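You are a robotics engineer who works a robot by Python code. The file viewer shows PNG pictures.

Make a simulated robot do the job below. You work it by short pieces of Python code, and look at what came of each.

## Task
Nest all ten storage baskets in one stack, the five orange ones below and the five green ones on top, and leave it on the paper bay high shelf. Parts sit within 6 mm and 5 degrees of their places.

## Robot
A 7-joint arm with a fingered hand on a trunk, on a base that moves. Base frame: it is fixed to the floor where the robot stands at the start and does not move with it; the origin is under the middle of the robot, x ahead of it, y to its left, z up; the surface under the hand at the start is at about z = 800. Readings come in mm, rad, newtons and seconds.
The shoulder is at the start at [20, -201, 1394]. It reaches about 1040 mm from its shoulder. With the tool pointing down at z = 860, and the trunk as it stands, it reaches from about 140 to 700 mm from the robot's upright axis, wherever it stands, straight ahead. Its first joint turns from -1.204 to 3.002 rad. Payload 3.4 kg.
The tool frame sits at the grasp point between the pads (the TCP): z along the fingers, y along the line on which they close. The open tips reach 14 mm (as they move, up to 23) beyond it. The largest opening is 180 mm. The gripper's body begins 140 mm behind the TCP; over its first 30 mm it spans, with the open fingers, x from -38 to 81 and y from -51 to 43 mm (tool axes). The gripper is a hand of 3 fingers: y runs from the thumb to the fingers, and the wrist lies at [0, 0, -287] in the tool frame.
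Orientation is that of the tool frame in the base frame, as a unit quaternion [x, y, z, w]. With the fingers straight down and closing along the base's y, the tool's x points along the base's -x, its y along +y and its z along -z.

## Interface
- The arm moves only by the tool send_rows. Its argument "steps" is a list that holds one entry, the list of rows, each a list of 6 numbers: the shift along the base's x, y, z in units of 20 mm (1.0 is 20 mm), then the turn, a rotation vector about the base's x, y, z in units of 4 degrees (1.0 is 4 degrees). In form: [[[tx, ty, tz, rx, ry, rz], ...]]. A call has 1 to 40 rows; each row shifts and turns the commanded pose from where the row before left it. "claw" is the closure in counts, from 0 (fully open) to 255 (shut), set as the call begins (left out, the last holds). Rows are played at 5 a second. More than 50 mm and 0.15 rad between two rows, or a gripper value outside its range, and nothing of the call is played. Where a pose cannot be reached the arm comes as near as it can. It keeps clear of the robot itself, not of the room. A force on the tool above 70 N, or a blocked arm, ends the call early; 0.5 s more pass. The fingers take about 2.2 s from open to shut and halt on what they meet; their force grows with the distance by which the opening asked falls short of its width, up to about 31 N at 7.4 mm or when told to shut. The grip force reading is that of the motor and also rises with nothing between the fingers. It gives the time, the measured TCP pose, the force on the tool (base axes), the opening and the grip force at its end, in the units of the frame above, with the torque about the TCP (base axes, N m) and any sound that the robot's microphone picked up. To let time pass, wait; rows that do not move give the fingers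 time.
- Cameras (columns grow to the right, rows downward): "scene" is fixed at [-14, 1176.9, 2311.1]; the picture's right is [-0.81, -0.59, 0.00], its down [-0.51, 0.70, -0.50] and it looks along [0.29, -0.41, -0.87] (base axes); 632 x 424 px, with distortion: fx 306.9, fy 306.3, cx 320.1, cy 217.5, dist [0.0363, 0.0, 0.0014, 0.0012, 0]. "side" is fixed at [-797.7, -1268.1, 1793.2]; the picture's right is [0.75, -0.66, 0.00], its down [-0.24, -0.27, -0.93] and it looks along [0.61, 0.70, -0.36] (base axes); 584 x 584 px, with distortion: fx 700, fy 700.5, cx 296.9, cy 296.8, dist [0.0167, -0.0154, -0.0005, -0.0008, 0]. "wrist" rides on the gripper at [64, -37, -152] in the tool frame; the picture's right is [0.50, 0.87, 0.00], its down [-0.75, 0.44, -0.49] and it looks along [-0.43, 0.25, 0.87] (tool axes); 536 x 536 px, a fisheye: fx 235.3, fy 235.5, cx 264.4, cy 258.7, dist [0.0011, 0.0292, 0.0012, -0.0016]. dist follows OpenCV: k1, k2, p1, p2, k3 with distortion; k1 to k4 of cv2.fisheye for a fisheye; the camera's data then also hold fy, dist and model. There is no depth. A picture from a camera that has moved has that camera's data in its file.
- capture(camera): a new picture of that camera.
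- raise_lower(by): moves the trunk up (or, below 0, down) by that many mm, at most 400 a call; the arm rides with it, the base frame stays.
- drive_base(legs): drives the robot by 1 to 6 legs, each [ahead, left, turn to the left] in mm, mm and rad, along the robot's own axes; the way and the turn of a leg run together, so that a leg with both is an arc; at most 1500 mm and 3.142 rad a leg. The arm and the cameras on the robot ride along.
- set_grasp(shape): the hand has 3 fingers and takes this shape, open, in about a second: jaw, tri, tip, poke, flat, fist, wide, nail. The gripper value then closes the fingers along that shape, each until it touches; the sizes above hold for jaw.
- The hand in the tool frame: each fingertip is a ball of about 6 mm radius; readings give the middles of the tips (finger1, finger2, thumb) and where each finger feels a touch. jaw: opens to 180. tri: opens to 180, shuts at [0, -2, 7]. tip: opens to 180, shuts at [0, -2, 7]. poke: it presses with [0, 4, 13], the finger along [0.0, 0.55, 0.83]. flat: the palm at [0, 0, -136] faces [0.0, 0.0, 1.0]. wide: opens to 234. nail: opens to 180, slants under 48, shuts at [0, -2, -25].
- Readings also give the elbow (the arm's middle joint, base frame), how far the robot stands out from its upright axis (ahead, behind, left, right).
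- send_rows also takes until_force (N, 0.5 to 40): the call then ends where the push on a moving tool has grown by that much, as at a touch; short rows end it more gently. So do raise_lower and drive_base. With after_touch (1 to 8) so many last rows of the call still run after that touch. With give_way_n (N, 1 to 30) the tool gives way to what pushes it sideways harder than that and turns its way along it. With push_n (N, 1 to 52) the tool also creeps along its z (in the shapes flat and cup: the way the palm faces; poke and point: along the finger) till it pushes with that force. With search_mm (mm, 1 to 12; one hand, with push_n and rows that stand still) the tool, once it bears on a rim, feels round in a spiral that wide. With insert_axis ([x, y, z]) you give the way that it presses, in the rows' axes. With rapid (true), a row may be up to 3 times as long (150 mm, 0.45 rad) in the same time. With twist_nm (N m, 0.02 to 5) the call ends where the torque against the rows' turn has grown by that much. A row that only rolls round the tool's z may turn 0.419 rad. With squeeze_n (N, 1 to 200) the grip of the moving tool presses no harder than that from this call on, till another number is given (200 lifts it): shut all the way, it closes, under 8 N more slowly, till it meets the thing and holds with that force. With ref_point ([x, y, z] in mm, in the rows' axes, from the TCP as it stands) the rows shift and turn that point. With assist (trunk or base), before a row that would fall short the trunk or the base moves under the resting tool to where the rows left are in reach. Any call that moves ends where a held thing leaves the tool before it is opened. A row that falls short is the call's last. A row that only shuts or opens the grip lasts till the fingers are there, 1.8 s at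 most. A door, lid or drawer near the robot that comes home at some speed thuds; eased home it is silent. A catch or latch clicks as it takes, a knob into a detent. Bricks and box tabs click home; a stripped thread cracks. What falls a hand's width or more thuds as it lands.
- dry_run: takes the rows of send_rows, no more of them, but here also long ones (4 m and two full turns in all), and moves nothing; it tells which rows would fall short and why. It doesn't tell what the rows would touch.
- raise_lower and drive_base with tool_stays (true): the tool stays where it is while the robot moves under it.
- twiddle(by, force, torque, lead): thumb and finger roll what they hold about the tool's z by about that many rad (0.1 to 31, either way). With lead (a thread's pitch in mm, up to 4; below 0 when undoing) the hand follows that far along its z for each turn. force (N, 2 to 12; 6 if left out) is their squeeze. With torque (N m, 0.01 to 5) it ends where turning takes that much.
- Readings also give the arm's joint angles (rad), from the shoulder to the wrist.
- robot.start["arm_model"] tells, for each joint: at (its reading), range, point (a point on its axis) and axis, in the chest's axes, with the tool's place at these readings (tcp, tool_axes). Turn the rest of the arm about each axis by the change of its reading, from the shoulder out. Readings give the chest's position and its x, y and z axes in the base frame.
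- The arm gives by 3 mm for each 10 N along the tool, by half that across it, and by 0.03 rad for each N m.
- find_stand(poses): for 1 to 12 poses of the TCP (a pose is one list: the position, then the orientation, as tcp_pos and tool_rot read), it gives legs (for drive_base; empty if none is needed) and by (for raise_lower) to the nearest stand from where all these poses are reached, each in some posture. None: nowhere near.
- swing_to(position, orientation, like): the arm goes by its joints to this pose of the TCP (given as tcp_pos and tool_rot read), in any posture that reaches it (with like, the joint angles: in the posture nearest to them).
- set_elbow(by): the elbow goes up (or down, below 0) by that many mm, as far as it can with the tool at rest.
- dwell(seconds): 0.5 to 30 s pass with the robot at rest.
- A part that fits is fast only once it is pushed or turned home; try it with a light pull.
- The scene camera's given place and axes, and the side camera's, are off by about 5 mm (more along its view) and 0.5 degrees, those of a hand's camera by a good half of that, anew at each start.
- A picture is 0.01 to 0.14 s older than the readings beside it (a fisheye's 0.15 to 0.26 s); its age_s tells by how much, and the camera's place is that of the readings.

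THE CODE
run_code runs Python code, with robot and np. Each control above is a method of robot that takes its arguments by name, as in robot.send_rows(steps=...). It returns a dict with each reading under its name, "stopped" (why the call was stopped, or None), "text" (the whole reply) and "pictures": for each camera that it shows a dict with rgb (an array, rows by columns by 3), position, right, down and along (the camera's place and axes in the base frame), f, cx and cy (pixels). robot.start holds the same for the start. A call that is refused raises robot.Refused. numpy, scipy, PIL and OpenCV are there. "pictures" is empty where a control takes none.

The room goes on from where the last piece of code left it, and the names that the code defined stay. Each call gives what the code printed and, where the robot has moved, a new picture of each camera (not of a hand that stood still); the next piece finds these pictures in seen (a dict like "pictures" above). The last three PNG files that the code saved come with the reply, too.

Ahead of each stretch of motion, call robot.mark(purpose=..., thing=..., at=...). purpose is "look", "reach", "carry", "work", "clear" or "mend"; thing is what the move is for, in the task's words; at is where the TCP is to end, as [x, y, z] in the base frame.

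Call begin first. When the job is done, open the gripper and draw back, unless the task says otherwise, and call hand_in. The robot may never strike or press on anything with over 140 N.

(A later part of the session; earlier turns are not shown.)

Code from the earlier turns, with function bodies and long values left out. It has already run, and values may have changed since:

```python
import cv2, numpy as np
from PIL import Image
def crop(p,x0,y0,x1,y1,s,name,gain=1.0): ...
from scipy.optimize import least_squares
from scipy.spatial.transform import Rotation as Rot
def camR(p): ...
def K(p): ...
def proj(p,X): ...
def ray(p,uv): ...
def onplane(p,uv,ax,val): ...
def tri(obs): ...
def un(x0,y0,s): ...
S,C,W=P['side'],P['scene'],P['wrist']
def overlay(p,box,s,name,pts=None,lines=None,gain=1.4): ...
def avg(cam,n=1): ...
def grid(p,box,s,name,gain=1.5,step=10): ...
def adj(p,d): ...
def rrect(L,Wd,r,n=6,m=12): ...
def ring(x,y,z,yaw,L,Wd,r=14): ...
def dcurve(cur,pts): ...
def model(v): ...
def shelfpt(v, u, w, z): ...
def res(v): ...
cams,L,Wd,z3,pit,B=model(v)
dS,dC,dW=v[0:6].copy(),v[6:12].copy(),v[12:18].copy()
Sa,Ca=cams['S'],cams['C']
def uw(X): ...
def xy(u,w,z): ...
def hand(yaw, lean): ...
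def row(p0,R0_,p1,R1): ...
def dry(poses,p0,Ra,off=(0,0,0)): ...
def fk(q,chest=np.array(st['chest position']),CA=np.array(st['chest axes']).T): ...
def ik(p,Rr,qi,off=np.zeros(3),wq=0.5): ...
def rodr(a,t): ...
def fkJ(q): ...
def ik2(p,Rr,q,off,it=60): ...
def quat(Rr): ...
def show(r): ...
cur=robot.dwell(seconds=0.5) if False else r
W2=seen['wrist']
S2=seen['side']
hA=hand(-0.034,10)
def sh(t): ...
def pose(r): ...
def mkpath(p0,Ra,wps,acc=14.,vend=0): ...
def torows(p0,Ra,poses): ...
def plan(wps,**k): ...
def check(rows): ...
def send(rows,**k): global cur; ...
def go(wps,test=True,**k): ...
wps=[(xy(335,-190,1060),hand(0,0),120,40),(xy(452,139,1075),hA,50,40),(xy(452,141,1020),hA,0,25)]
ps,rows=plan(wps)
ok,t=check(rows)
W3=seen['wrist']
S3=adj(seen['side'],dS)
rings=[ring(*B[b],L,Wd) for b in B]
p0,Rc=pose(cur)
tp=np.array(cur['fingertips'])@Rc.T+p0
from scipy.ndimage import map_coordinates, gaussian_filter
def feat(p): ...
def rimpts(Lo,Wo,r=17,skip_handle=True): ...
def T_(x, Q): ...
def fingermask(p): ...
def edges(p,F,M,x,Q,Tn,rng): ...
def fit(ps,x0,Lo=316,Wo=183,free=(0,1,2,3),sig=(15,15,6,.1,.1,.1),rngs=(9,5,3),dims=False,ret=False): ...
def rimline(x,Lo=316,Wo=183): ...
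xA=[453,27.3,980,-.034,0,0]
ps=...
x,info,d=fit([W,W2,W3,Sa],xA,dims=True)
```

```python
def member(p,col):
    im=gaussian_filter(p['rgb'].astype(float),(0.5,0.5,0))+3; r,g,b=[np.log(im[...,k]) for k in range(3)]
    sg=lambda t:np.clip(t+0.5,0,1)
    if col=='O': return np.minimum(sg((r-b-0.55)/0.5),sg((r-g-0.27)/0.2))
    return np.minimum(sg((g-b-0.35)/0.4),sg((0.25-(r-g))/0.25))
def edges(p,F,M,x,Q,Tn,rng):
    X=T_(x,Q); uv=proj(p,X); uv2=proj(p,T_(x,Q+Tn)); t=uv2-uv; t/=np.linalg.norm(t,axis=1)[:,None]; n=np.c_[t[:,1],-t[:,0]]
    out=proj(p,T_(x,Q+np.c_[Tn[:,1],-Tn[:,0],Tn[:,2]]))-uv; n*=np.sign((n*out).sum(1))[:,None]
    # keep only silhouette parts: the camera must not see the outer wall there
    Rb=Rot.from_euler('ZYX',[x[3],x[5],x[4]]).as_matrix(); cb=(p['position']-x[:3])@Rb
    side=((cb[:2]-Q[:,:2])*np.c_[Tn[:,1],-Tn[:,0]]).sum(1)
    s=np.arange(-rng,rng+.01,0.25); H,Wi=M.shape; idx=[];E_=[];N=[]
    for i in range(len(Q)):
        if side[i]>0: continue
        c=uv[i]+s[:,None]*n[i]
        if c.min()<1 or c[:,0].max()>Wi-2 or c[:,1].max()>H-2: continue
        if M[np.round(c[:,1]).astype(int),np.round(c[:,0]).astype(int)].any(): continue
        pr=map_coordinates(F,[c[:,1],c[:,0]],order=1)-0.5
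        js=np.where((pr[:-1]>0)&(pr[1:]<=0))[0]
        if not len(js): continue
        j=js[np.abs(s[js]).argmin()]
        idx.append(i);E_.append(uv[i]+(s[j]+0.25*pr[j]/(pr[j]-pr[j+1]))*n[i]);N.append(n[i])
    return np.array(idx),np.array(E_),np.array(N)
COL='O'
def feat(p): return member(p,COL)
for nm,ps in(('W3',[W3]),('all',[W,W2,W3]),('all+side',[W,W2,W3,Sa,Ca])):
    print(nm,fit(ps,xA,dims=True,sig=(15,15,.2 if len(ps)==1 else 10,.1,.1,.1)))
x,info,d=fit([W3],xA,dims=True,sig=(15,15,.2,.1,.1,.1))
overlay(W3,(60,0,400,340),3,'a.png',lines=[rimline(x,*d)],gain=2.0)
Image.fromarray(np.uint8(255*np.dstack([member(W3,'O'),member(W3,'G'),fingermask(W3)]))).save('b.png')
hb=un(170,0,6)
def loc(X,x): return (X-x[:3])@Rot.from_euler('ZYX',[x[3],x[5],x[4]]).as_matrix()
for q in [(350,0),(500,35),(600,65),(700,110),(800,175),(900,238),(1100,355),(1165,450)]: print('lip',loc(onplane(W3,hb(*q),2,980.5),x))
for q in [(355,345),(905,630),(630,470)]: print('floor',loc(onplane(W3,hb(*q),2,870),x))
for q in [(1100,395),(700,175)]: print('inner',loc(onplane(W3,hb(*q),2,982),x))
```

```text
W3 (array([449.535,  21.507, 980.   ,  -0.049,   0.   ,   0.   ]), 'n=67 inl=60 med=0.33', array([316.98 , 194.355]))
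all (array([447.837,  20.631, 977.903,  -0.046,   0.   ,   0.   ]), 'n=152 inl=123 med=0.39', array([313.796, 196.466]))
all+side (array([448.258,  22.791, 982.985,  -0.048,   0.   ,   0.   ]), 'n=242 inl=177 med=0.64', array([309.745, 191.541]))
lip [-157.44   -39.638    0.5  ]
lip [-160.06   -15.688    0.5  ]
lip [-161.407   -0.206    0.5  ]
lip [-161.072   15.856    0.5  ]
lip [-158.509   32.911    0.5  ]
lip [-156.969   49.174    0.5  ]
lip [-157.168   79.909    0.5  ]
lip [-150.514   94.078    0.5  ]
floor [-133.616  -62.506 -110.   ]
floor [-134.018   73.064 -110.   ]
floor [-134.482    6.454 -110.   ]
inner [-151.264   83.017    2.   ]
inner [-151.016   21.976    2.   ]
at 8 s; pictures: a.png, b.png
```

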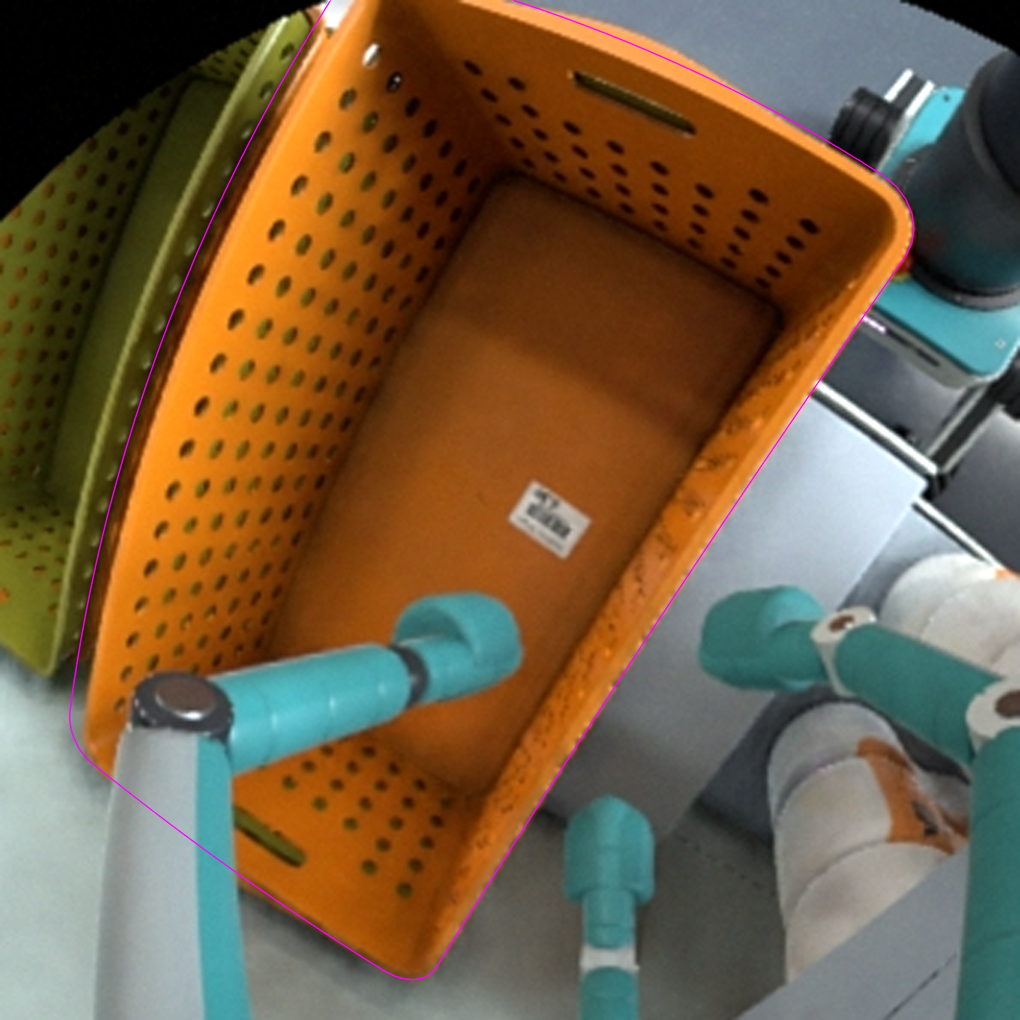

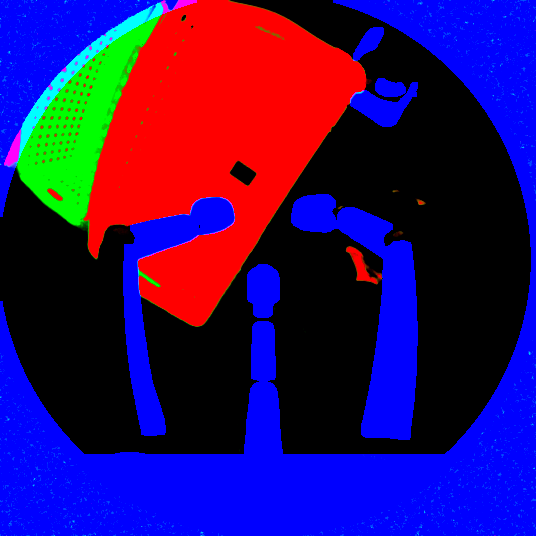

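```python
def feat(p):
    im=gaussian_filter(p['rgb'].astype(float),(0.5,0.5,0)); return member(p,COL)*np.sqrt(im[...,:2].mean(2)/60)
def edges(p,F,M,x,Q,Tn,rng):
    X=T_(x,Q); uv=proj(p,X); uv2=proj(p,T_(x,Q+Tn)); t=uv2-uv; t/=np.linalg.norm(t,axis=1)[:,None]; n=np.c_[t[:,1],-t[:,0]]
    out=proj(p,T_(x,Q+np.c_[Tn[:,1],-Tn[:,0],Tn[:,2]]))-uv; n*=np.sign((n*out).sum(1))[:,None]
    Rb=Rot.from_euler('ZYX',[x[3],x[5],x[4]]).as_matrix(); cb=(p['position']-x[:3])@Rb
    side=((cb[:2]-Q[:,:2])*np.c_[Tn[:,1],-Tn[:,0]]).sum(1)
    s=np.arange(-rng-1,rng+1.01,0.25); H,Wi=M.shape; idx=[];E_=[];N=[]
    for i in range(len(Q)):
        if side[i]>0: continue
        c=uv[i]+s[:,None]*n[i]
        if c.min()<1 or c[:,0].max()>Wi-2 or c[:,1].max()>H-2: continue
        if M[np.round(c[:,1]).astype(int),np.round(c[:,0]).astype(int)].any(): continue
        pr=map_coordinates(F,[c[:,1],c[:,0]],order=1); g=pr[:-8]-pr[8:]; j=g.argmax()
        if g[j]<0.15 or j in(0,len(g)-1): continue
        idx.append(i);E_.append(uv[i]+s[j+4]*n[i]);N.append(n[i])
    return np.array(idx,int),np.array(E_),np.array(N)
for nm,ps in(('W3',[W3]),('all',[W,W2,W3]),('all+side',[W,W2,W3,Sa,Ca])):
    print(nm,fit(ps,xA,dims=True,sig=(15,15,.2 if len(ps)==1 else 10,.1,.1,.1)))
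EOFF=54.
def grip(cx,cy,z,yaw):
    return np.array([cx-EOFF*np.cos(yaw),cy-EOFF*np.sin(yaw),z]),hand(yaw+np.pi/6,0)
pg,Rg=grip(450.5,26.3,1030,-.046)
robot.mark(purpose='reach',thing='top orange basket of the left stack',at=[float(pg[0]),float(pg[1]),972.])
go([(pg,Rg,0,25)],claw=0)
cur=robot.set_grasp(shape='wide'); print(cur['text'])
```

```text
W3 (array([449.993,  25.823, 979.999,  -0.048,   0.   ,   0.   ]), 'n=68 inl=64 med=0.20', array([316.483, 185.545]))
all (array([447.869,  20.905, 978.4  ,  -0.047,   0.   ,   0.   ]), 'n=156 inl=132 med=0.42', array([313.38 , 195.801]))
all+side (array([448.548,  22.684, 982.548,  -0.048,   0.   ,   0.   ]), 'n=243 inl=197 med=0.53', array([310.615, 191.699]))
{'stopped': None, 't': 10.0, 'tcp_pos': [395.4, 28.3, 1031.5], 'force': [-0.5, 0.8, -0.3], 'wrist_torque': [0.01, 0.0, -0.01], 'finger_gap': 179.9, 'grasp_force': 0.0, 'joint angles': [1.255, 0.96, -1.393, 2.058, -1.77, 1.58, 2.183], 'elbow': [257.1, -300.3, 1323.7]}
  uw [ 393.863   44.877 1031.5  ] | other: []
t: 10.9
tcp_pos: [395.3, 28.5, 1031.4]
tool_rot: [-0.233, 0.973, 0.003, 0.001]
force: [0.0, -0.8, -0.1]
wrist_torque: [-0.02, 0.0, 0.01]
finger_gap: 233.9
grasp_force: 0.1
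shape: wide
fingertips: [[107.3, 61.8, -11.0], [-106.7, 61.8, -9.2], [-0.2, -125.2, -9.2]]
joint angles: [1.255, 0.958, -1.393, 2.058, -1.77, 1.58, 2.185]
elbow: [258.5, -298.5, 1322.6]
trunk travel left (down, up): [-500.0, 43.0]
robot x, y, heading: [-1.6, 200.3, 0.006]
stands out: [502.0, 261.0, 259.0, 578.0]
chest position: [3.8, 193.7, 1393.1]
chest axes: [[1.0, 0.0017, -0.0036], [-0.0017, 1.0, 0.0045], [0.0036, -0.0045, 1.0]]
at 11 s; pictures: scene, wrist, side
```

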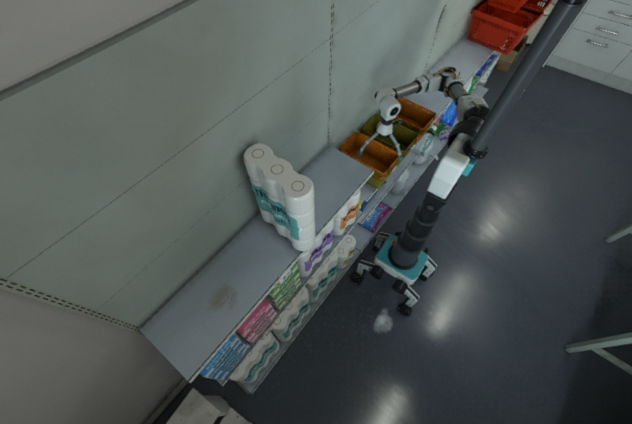

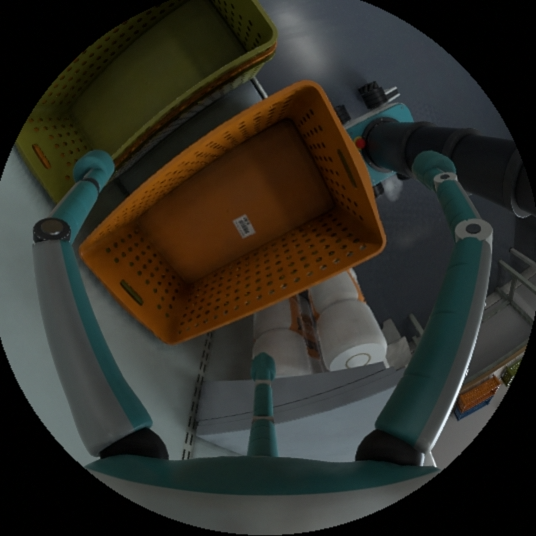

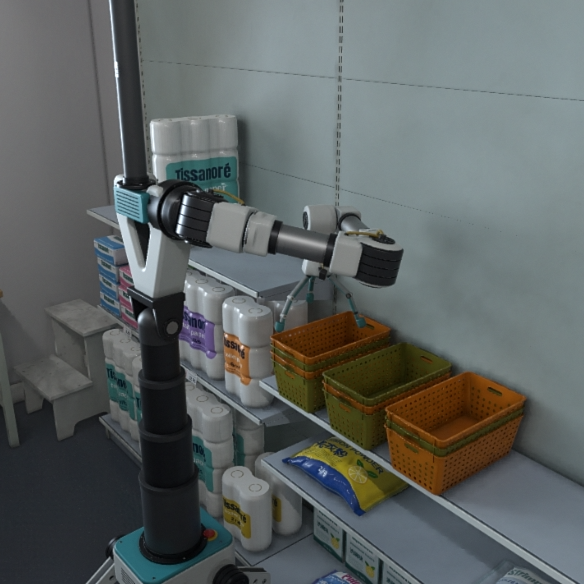

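```python
W4=seen['wrist']; S4=adj(seen['side'],dS)
xA=[450,26,980,-.046,0,0]
for nm,ps in(('W4',[W4]),('W3+4',[W3,W4])):
    print(nm,fit(ps,xA,dims=True,sig=(15,15,.2 if len(ps)==1 else 10,.1,.1,.1)))
x,info,d=fit([W4],xA,dims=True,sig=(15,15,.2,.1,.1,.1))
p0,Rc=pose(cur); tp=np.array(cur['fingertips'])@Rc.T+p0; print(loc(tp,x))
tl=tp.copy(); tl[:,2]=980
overlay(W4,(40,20,500,400),3,'a.png',lines=[rimline(x,*d)],pts=np.r_[tp,tl],gain=2.0)
overlay(S4,(250,230,400,380),7,'b.png',pts=tp,lines=[rimline(x,*d)],gain=1.7)
```

```text
W4 (array([452.815,  25.36 , 980.002,  -0.047,   0.   ,   0.   ]), 'n=84 inl=81 med=0.25', array([314.448, 184.238]))
W3+4 (array([452.604,  25.577, 979.485,  -0.047,   0.   ,   0.   ]), 'n=144 inl=134 med=0.24', array([314.171, 185.276]))
[[-181.424    1.083   62.371]
 [   4.622  106.841   61.286]
 [   4.441 -108.356   59.926]]
at 11 s; pictures: a.png, b.png
```

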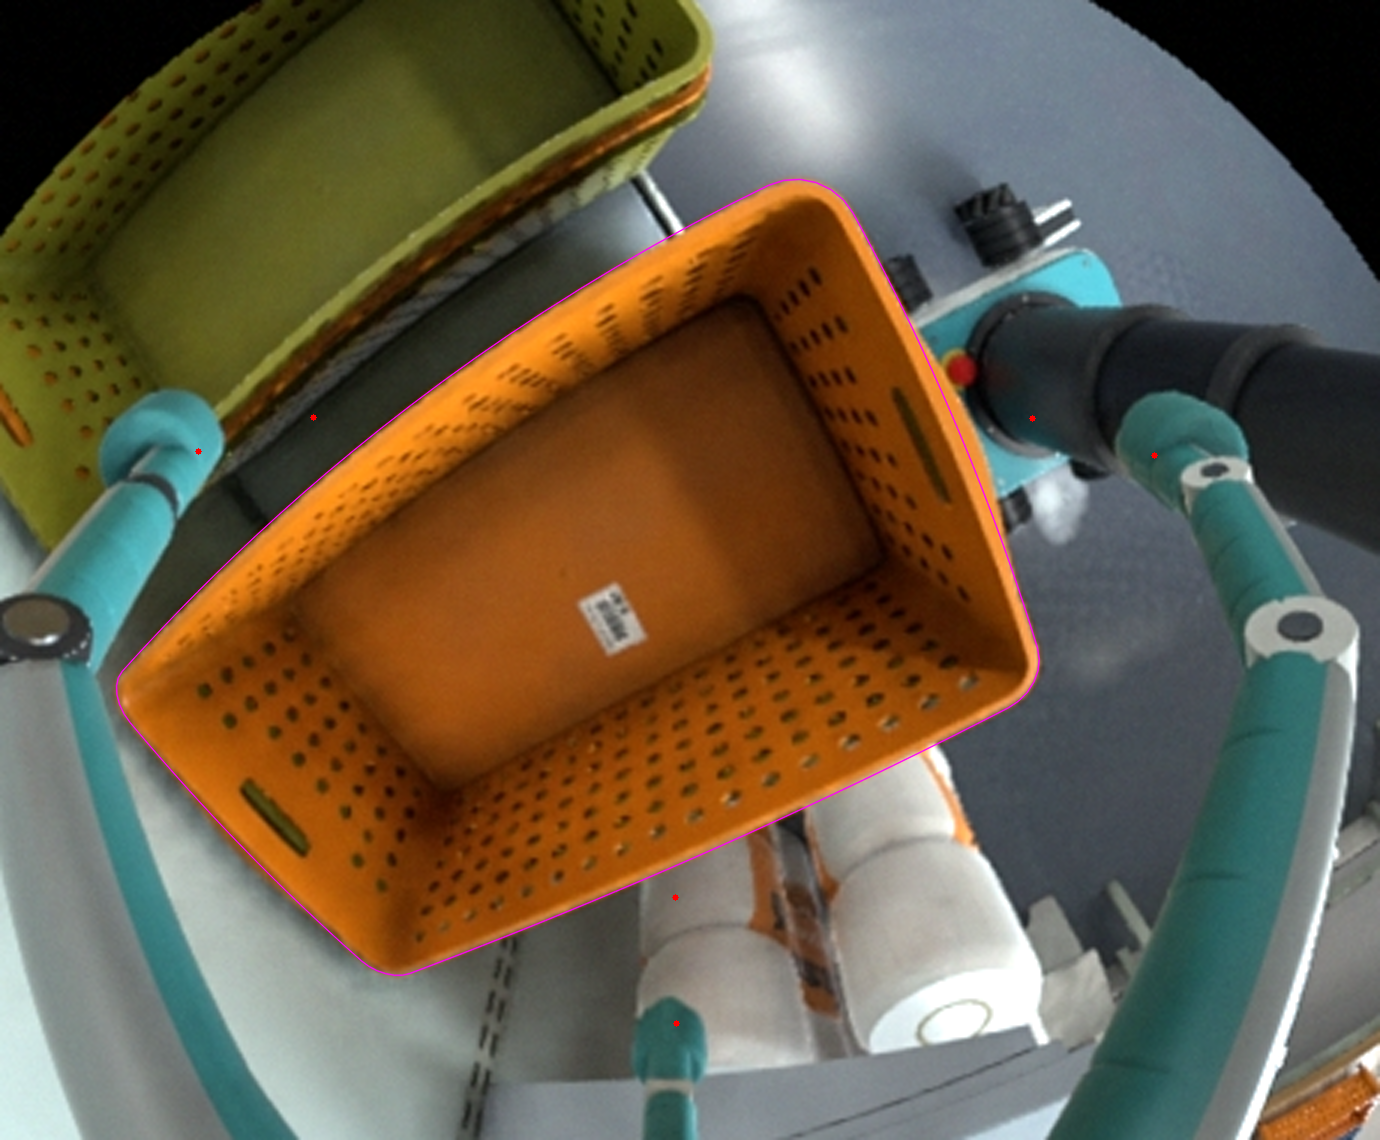

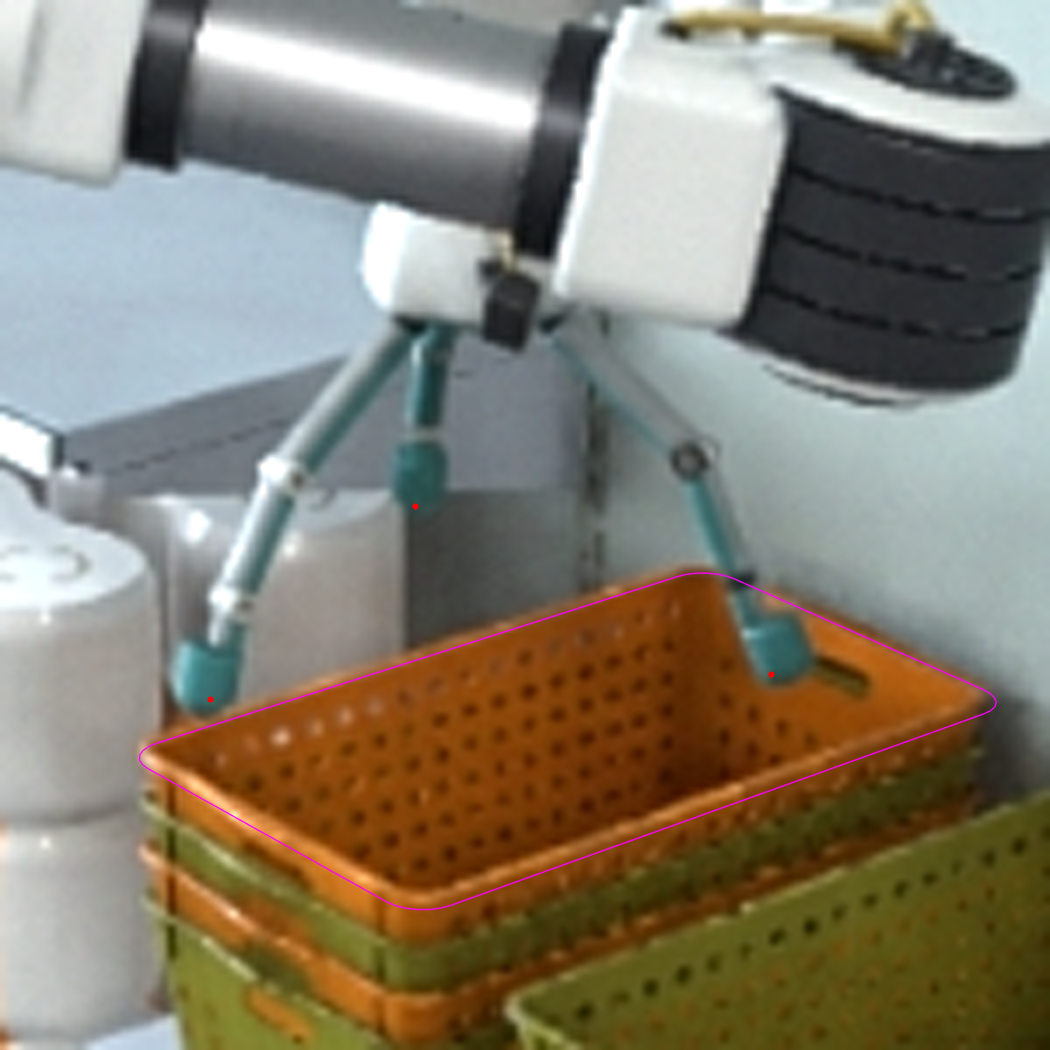

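```python
pg,Rg=grip(452.5,25.4,973.5,-.047)
go([(pg,Rg,0,20)])
W5=robot.capture(camera='wrist')['pictures']['wrist']
r=send([[0]*6]*2,claw=255,squeeze_n=20); print(r['text'])
```

```text
{'stopped': None, 't': 12.3, 'tcp_pos': [397.6, 29.0, 971.9], 'force': [-0.5, -0.8, -0.1], 'wrist_torque': [-0.01, -0.03, 0.01], 'finger_gap': 233.9, 'grasp_force': 0.0, 'joint angles': [1.203, 0.941, -1.47, 2.009, -1.859, 1.485, 2.164], 'elbow': [258.2, -291.2, 1303.0]}
  uw [396.032  45.669 971.9  ] | other: []
{'stopped': None, 't': 14.1, 'tcp_pos': [397.2, 29.4, 974.1], 'force': [-3.5, 0.4, 4.4], 'wrist_torque': [-0.08, -0.07, 0.0], 'finger_gap': 211.7, 'grasp_force': 20.1, 'joint angles': [1.204, 0.941, -1.47, 2.011, -1.855, 1.491, 2.168], 'elbow': [258.2, -291.2, 1303.0]}
  uw [395.615  46.052 974.1  ] | other: ['mean force: [-1.23, -0.01, 1.87]', 'touch: [[88.1, 51.4, -5.1], [-92.9, 55.9, -5.8], [-1.7, -102.6, -6.4]]']
t: 14.1
tcp_pos: [397.2, 29.4, 974.1]
tool_rot: [-0.237, 0.971, -0.001, 0.0]
force: [-3.5, 0.4, 4.4]
mean force: [-1.23, -0.01, 1.87]
wrist_torque: [-0.08, -0.07, 0.0]
finger_gap: 211.7
grasp_force: 20.1
shape: wide
fingertips: [[91.4, 53.2, -1.1], [-95.1, 58.9, -2.6], [-0.2, -106.1, 0.2]]
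touch: [[88.1, 51.4, -5.1], [-92.9, 55.9, -5.8], [-1.7, -102.6, -6.4]]
joint angles: [1.204, 0.941, -1.47, 2.011, -1.855, 1.491, 2.168]
elbow: [258.2, -291.2, 1303.0]
joints allow a turn about the tool's z of: [0.873, -5.236]
trunk travel left (down, up): [-500.0, 43.0]
robot x, y, heading: [-1.6, 200.3, 0.006]
stands out: [504.0, 261.0, 259.0, 571.0]
chest position: [1.8, 194.8, 1390.7]
chest axes: [[1.0, 0.0017, -0.0027], [-0.0017, 1.0, 0.0044], [0.0027, -0.0044, 1.0]]
at 14 s; pictures: scene, wrist, side
```

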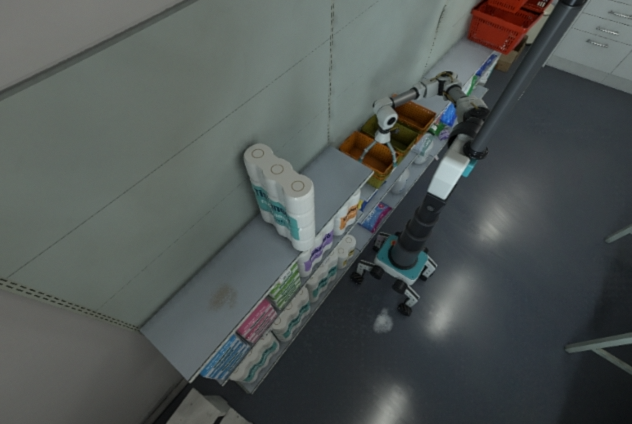

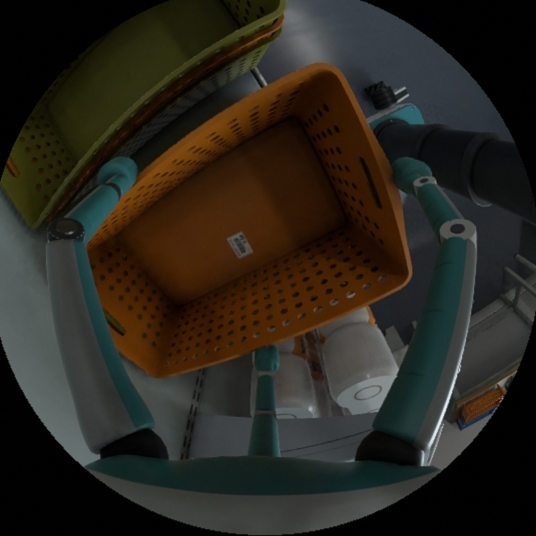

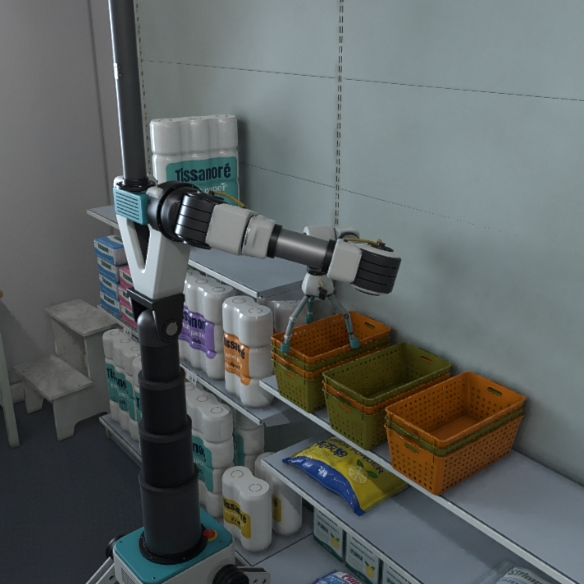

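```python
W6=seen['wrist']
print(fit([W5],[452.5,25.4,982,-.047,0,0],311.5,182.5,sig=(15,15,5,.1,.1,.1)))
print(fit([W6],[452.5,25.4,982,-.047,0,0],311.5,182.5,free=range(6),sig=(15,15,5,.1,.1,.1)))
robot.mark(purpose='carry',thing='first orange basket',at=[float(a) for a in xy(455,361,1186)])
p0,Rc=pose(cur)
r=go([(p0+[-1,0,40],Rc,20,12),(p0+[-8,0,115],Rc,0,25)]); print(r['text'])
W7=robot.capture(camera='wrist')['pictures']['wrist']; S7=robot.capture(camera='side')['pictures']['side']
overlay(S7,(230,200,430,420),5,'b.png',gain=1.7)
```

```text
(array([452.04 ,  26.303, 982.602,  -0.048,   0.   ,   0.   ]), 'n=69 inl=69 med=0.20')
(array([453.781,  26.774, 982.903,  -0.047,   0.003,  -0.001]), 'n=64 inl=64 med=0.23')
{'stopped': 'stopped in row 5: the held thing left the tool; the commanded pose is now the measured one', 't': 15.5, 'tcp_pos': [397.2, 27.6, 1004.3], 'force': [-0.7, -0.2, -0.7], 'wrist_torque': [0.02, 0.01, 0.01], 'finger_gap': 38.1, 'grasp_force': 19.1, 'joint angles': [1.236, 0.949, -1.428, 2.039, -1.806, 1.545, 2.173], 'elbow': [261.1, -293.7, 1314.1]}
  uw [ 395.691   44.253 1004.3  ] | other: []
t: 15.5
tcp_pos: [397.2, 27.6, 1004.3]
tool_rot: [-0.237, 0.971, 0.0, -0.001]
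force: [-0.7, -0.2, -0.7]
wrist_torque: [0.02, 0.01, 0.01]
finger_gap: 38.1
grasp_force: 19.1
shape: wide
fingertips: [[4.5, 3.2, -1.7], [-4.5, 2.0, -1.5], [0.7, -15.2, 1.6]]
joint angles: [1.236, 0.949, -1.428, 2.039, -1.806, 1.545, 2.173]
elbow: [261.1, -293.7, 1314.1]
joints allow a turn about the tool's z of: [0.873, -5.061]
trunk travel left (down, up): [-497.0, 45.0]
robot x, y, heading: [-1.6, 200.3, 0.006]
stands out: [505.0, 261.0, 259.0, 575.0]
chest position: [4.5, 193.0, 1391.5]
chest axes: [[1.0, 0.0017, -0.0041], [-0.0017, 1.0, 0.0046], [0.0041, -0.0046, 1.0]]
stopped in row 5: the held thing left the tool; the commanded pose is now the measured one
at 16 s; pictures: scene, wrist, side, b.png
```

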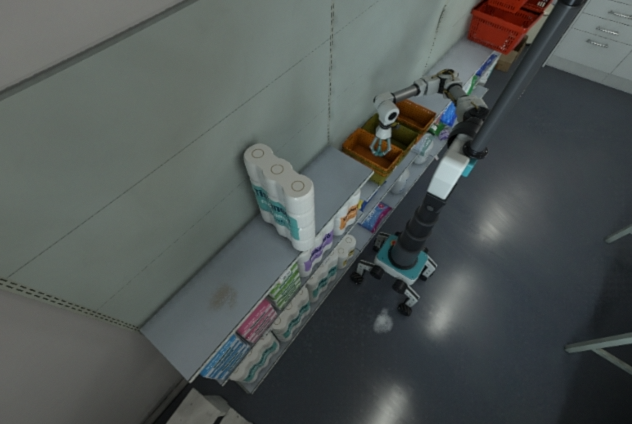

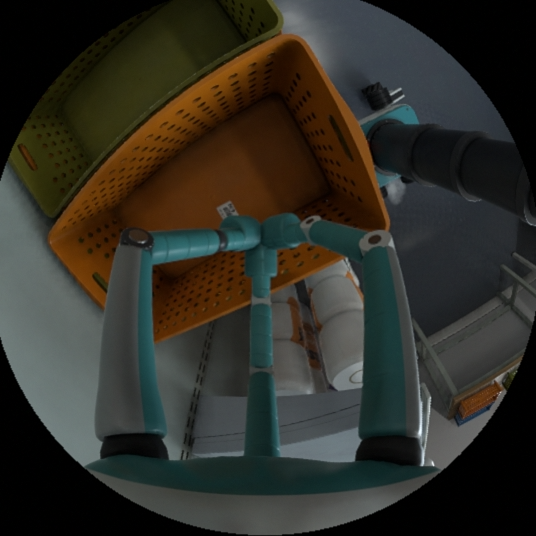

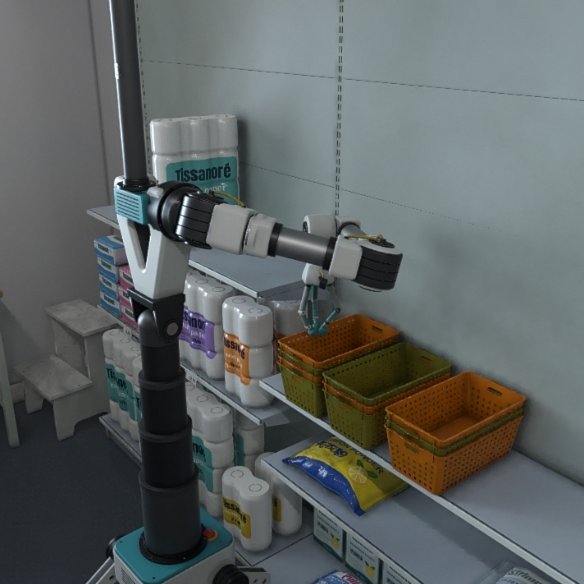

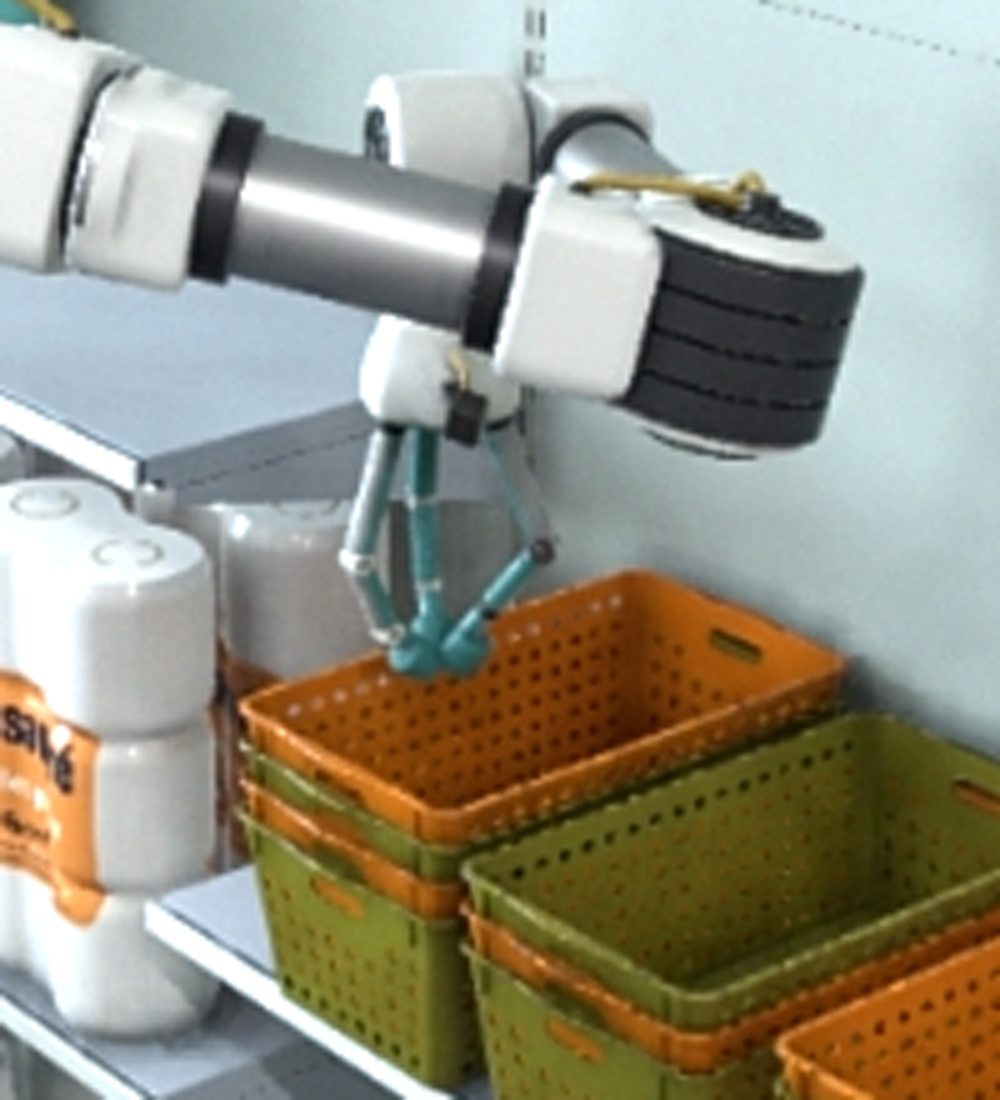

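```python
W8=seen['wrist']; S8=adj(seen['side'],dS)
LO,WO=311.5,182.5
x,info=fit([W8],[452,0,982.6,-.047,0,0],LO,WO,free=range(6),sig=(25,25,5,.1,.1,.1),rngs=(14,9,5,3)); print(x,info)
xA8=x
COL='G'; xB,info=fit([W4,W5],[445,-196,959.5,-.041,0,0],LO,WO,sig=(25,25,5,.1,.1,.1)); print('B before',xB,info)
xB,info=fit([W8],[445,-196,959.5,-.041,0,0],LO,WO,sig=(25,25,1,.1,.1,.1)); print('B now',xB,info); COL='O'
overlay(W8,(0,0,440,380),3,'a.png',lines=[rimline(x,LO,WO),rimline(xB,LO,WO)],gain=2.0)
ims=[overlay(W6,b,7,None,gain=2.6) for b in [(70,135,170,235),(360,135,460,235),(215,310,315,410)]]
ims2=[overlay(W5,b,7,None,gain=2.6) for b in [(60,135,160,235),(370,135,470,235),(215,310,315,410)]]
Image.fromarray(np.vstack([np.hstack(ims2),np.hstack(ims)])).save('b.png')
overlay(S8,(250,290,480,450),5,'c.png',lines=[rimline(x,LO,WO)],gain=1.7)
```

```text
[452.933  -8.883 982.789  -0.037   0.011  -0.004] n=72 inl=66 med=0.22
B before [ 441.538 -200.918  961.254   -0.059    0.       0.   ] n=23 inl=22 med=0.23
B now [ 442.979 -197.587  961.348   -0.04     0.       0.   ] n=15 inl=13 med=0.17
at 16 s; pictures: a.png, c.png
```

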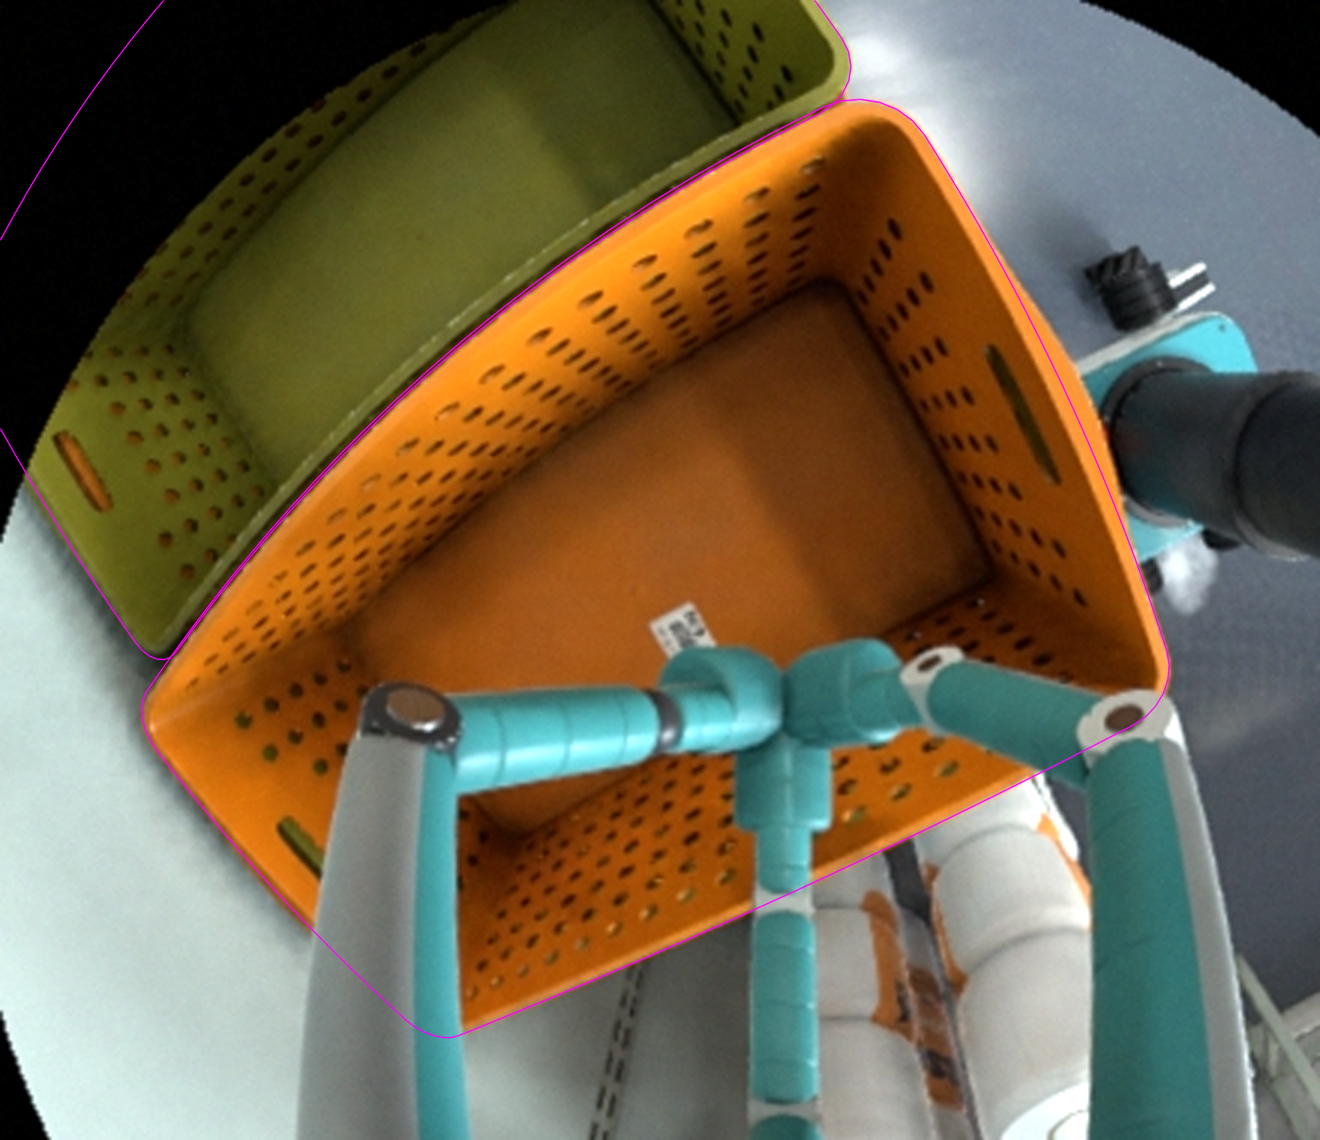

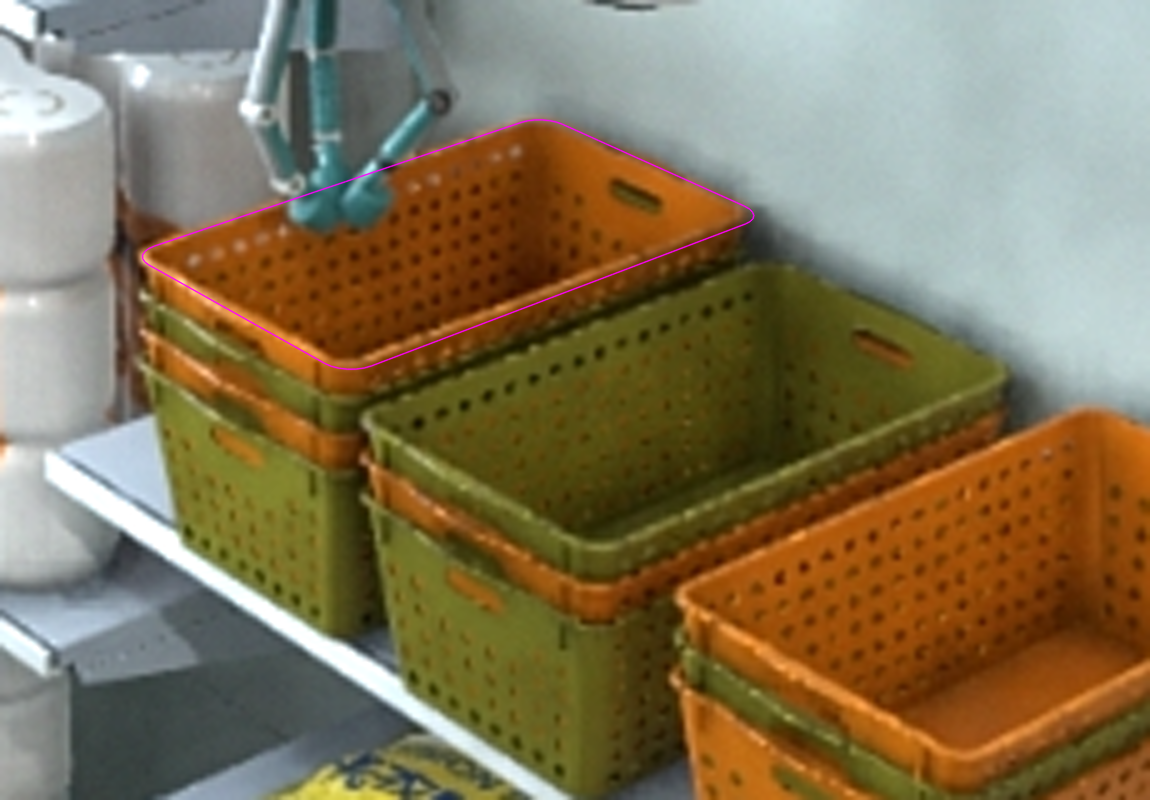

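View /workdir/runs/start0/b.png

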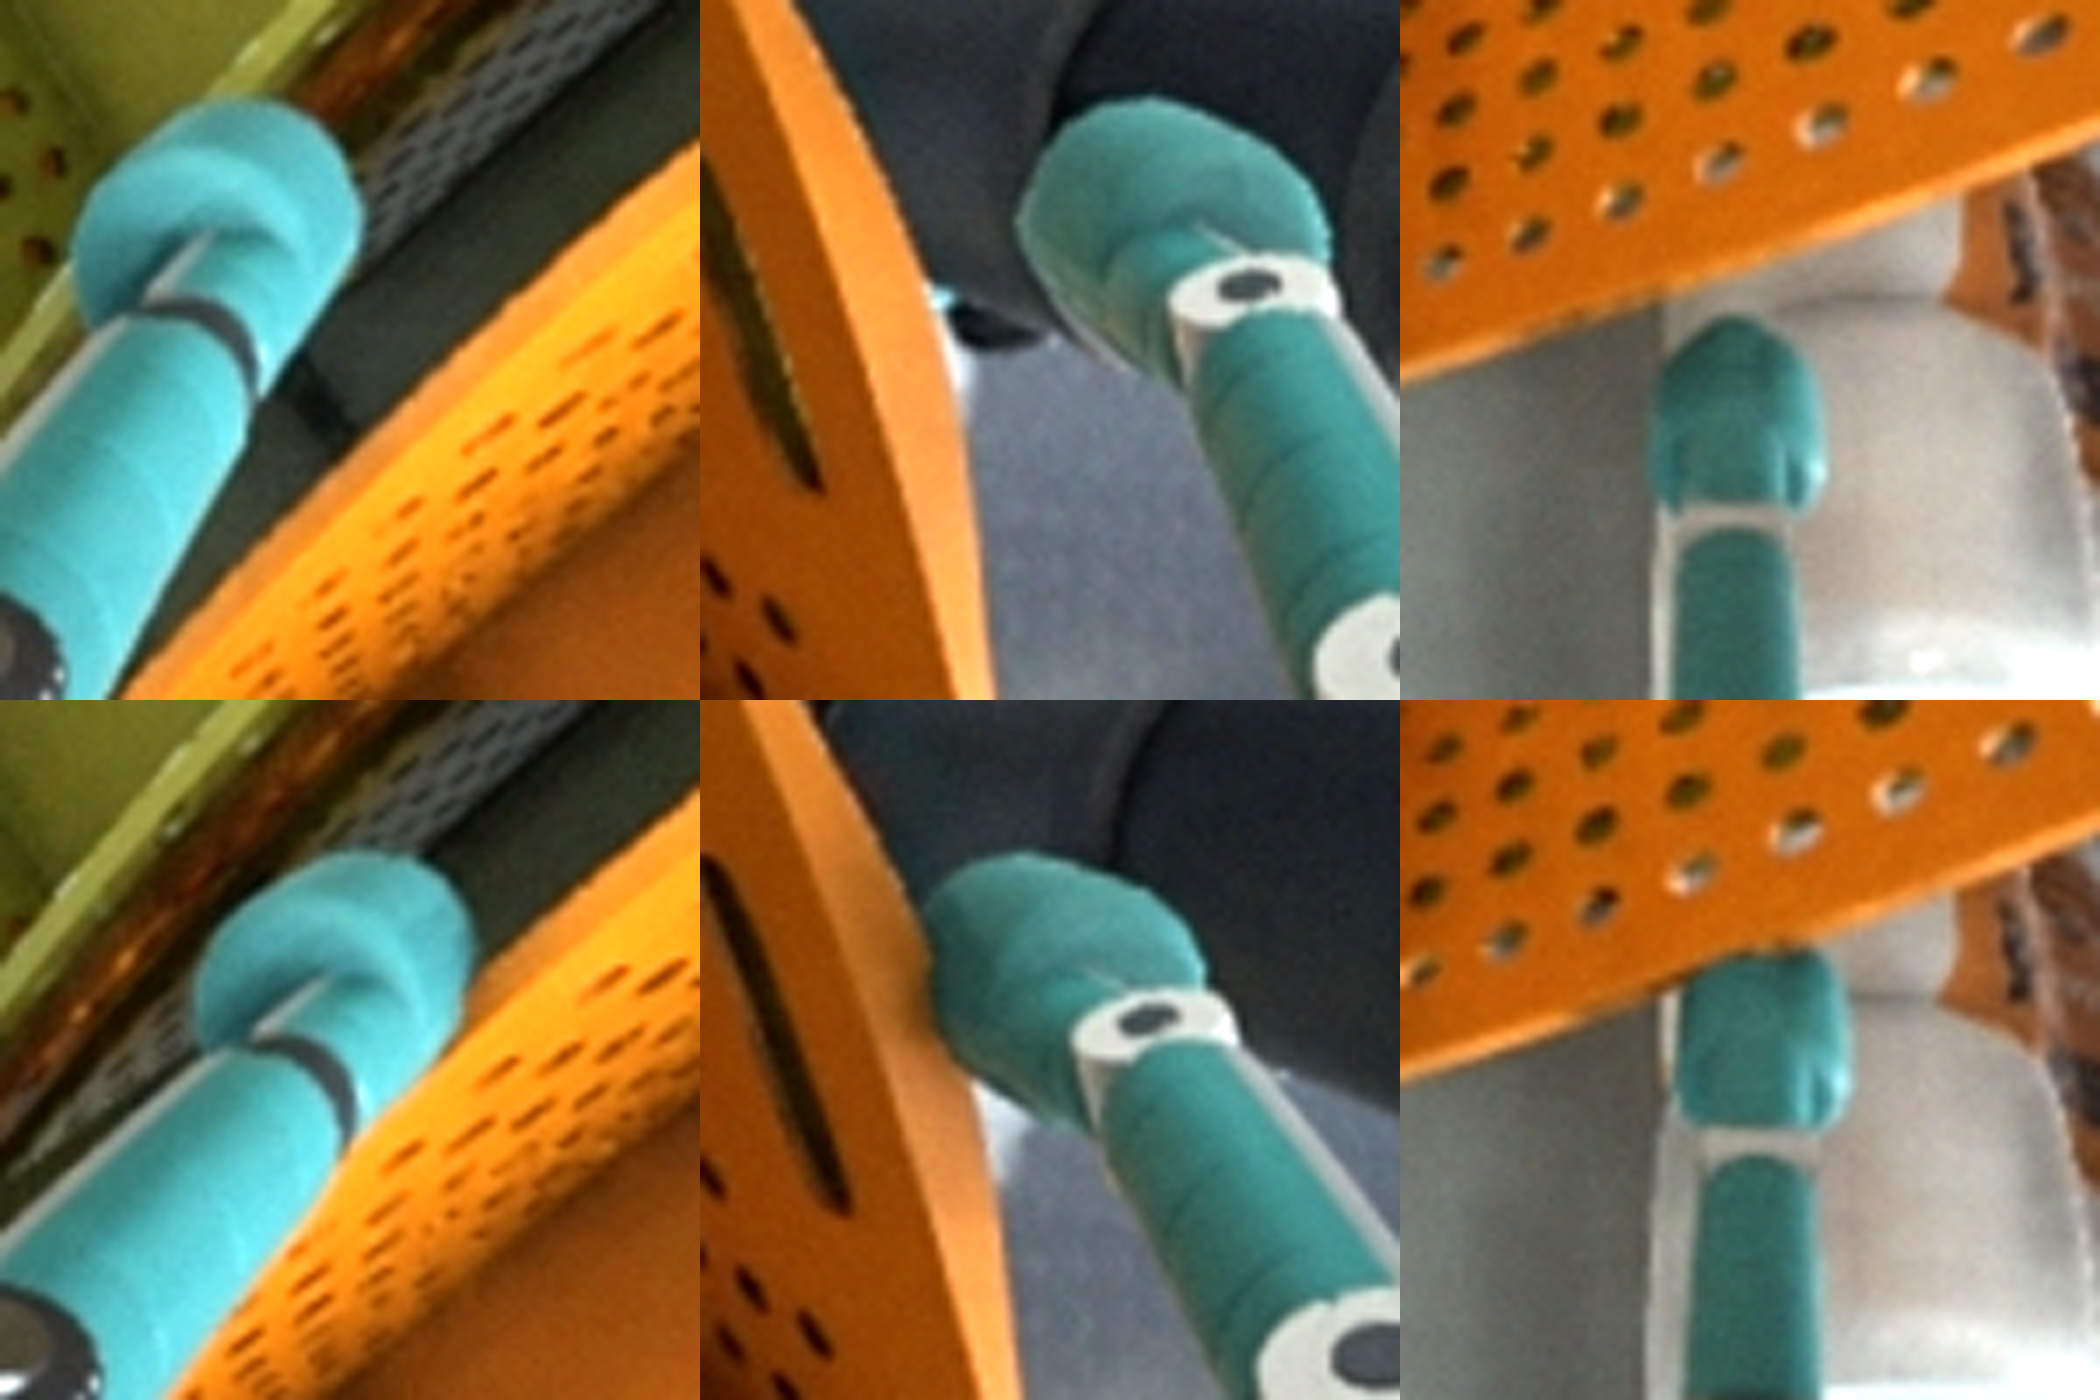

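```python
def claw(g): return int(round(255*(1-g/234.)))
YOFF=22.5
def igrip(cx,cy,z,yaw):
    return np.array([cx-YOFF*np.sin(yaw),cy+YOFF*np.cos(yaw),z]),hand(yaw,0)
xA8,info=fit([W8],[452,-9,982.6,-.04,0,0],LO,WO,sig=(25,25,1,.1,.1,.1)); print(xA8,info)
pg,Rg=igrip(xA8[0],xA8[1],958,xA8[3])
robot.mark(purpose='mend',thing='top orange basket of the left stack',at=[float(a) for a in pg])
r=go([(pg+[0,0,52],Rg,25,14),(pg,Rg,0,16)],claw=claw(140)); print(r['text'])
```

```text
[453.172  -8.392 982.891  -0.036   0.      0.   ] n=70 inl=63 med=0.26
{'stopped': None, 't': 19.9, 'tcp_pos': [455.5, 16.2, 958.1], 'force': [0.1, 0.5, 0.0], 'wrist_torque': [-0.01, -0.01, -0.02], 'finger_gap': 140.0, 'grasp_force': 0.1, 'joint angles': [1.173, 0.895, -1.424, 1.822, -1.855, 1.473, 2.529], 'elbow': [265.8, -280.5, 1292.0]}
  uw [454.418  35.311 958.1  ] | other: []
t: 19.9
tcp_pos: [455.5, 16.2, 958.1]
tool_rot: [0.016, 1.0, -0.001, -0.001]
force: [0.1, 0.5, 0.0]
wrist_torque: [-0.01, -0.01, -0.02]
finger_gap: 140.0
grasp_force: 0.1
shape: wide
fingertips: [[66.2, 38.1, 7.0], [-65.5, 38.6, 6.2], [-0.2, -75.6, 7.0]]
joint angles: [1.173, 0.895, -1.424, 1.822, -1.855, 1.473, 2.529]
elbow: [265.8, -280.5, 1292.0]
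joints allow a turn about the tool's z of: [0.524, -5.585]
trunk travel left (down, up): [-497.0, 45.0]
robot x, y, heading: [-1.6, 200.3, 0.006]
stands out: [558.0, 261.0, 259.0, 564.0]
chest position: [4.3, 193.2, 1392.0]
chest axes: [[1.0, 0.0018, -0.0039], [-0.0017, 1.0, 0.0045], [0.0039, -0.0045, 1.0]]
at 20 s; pictures: scene, wrist, side
```

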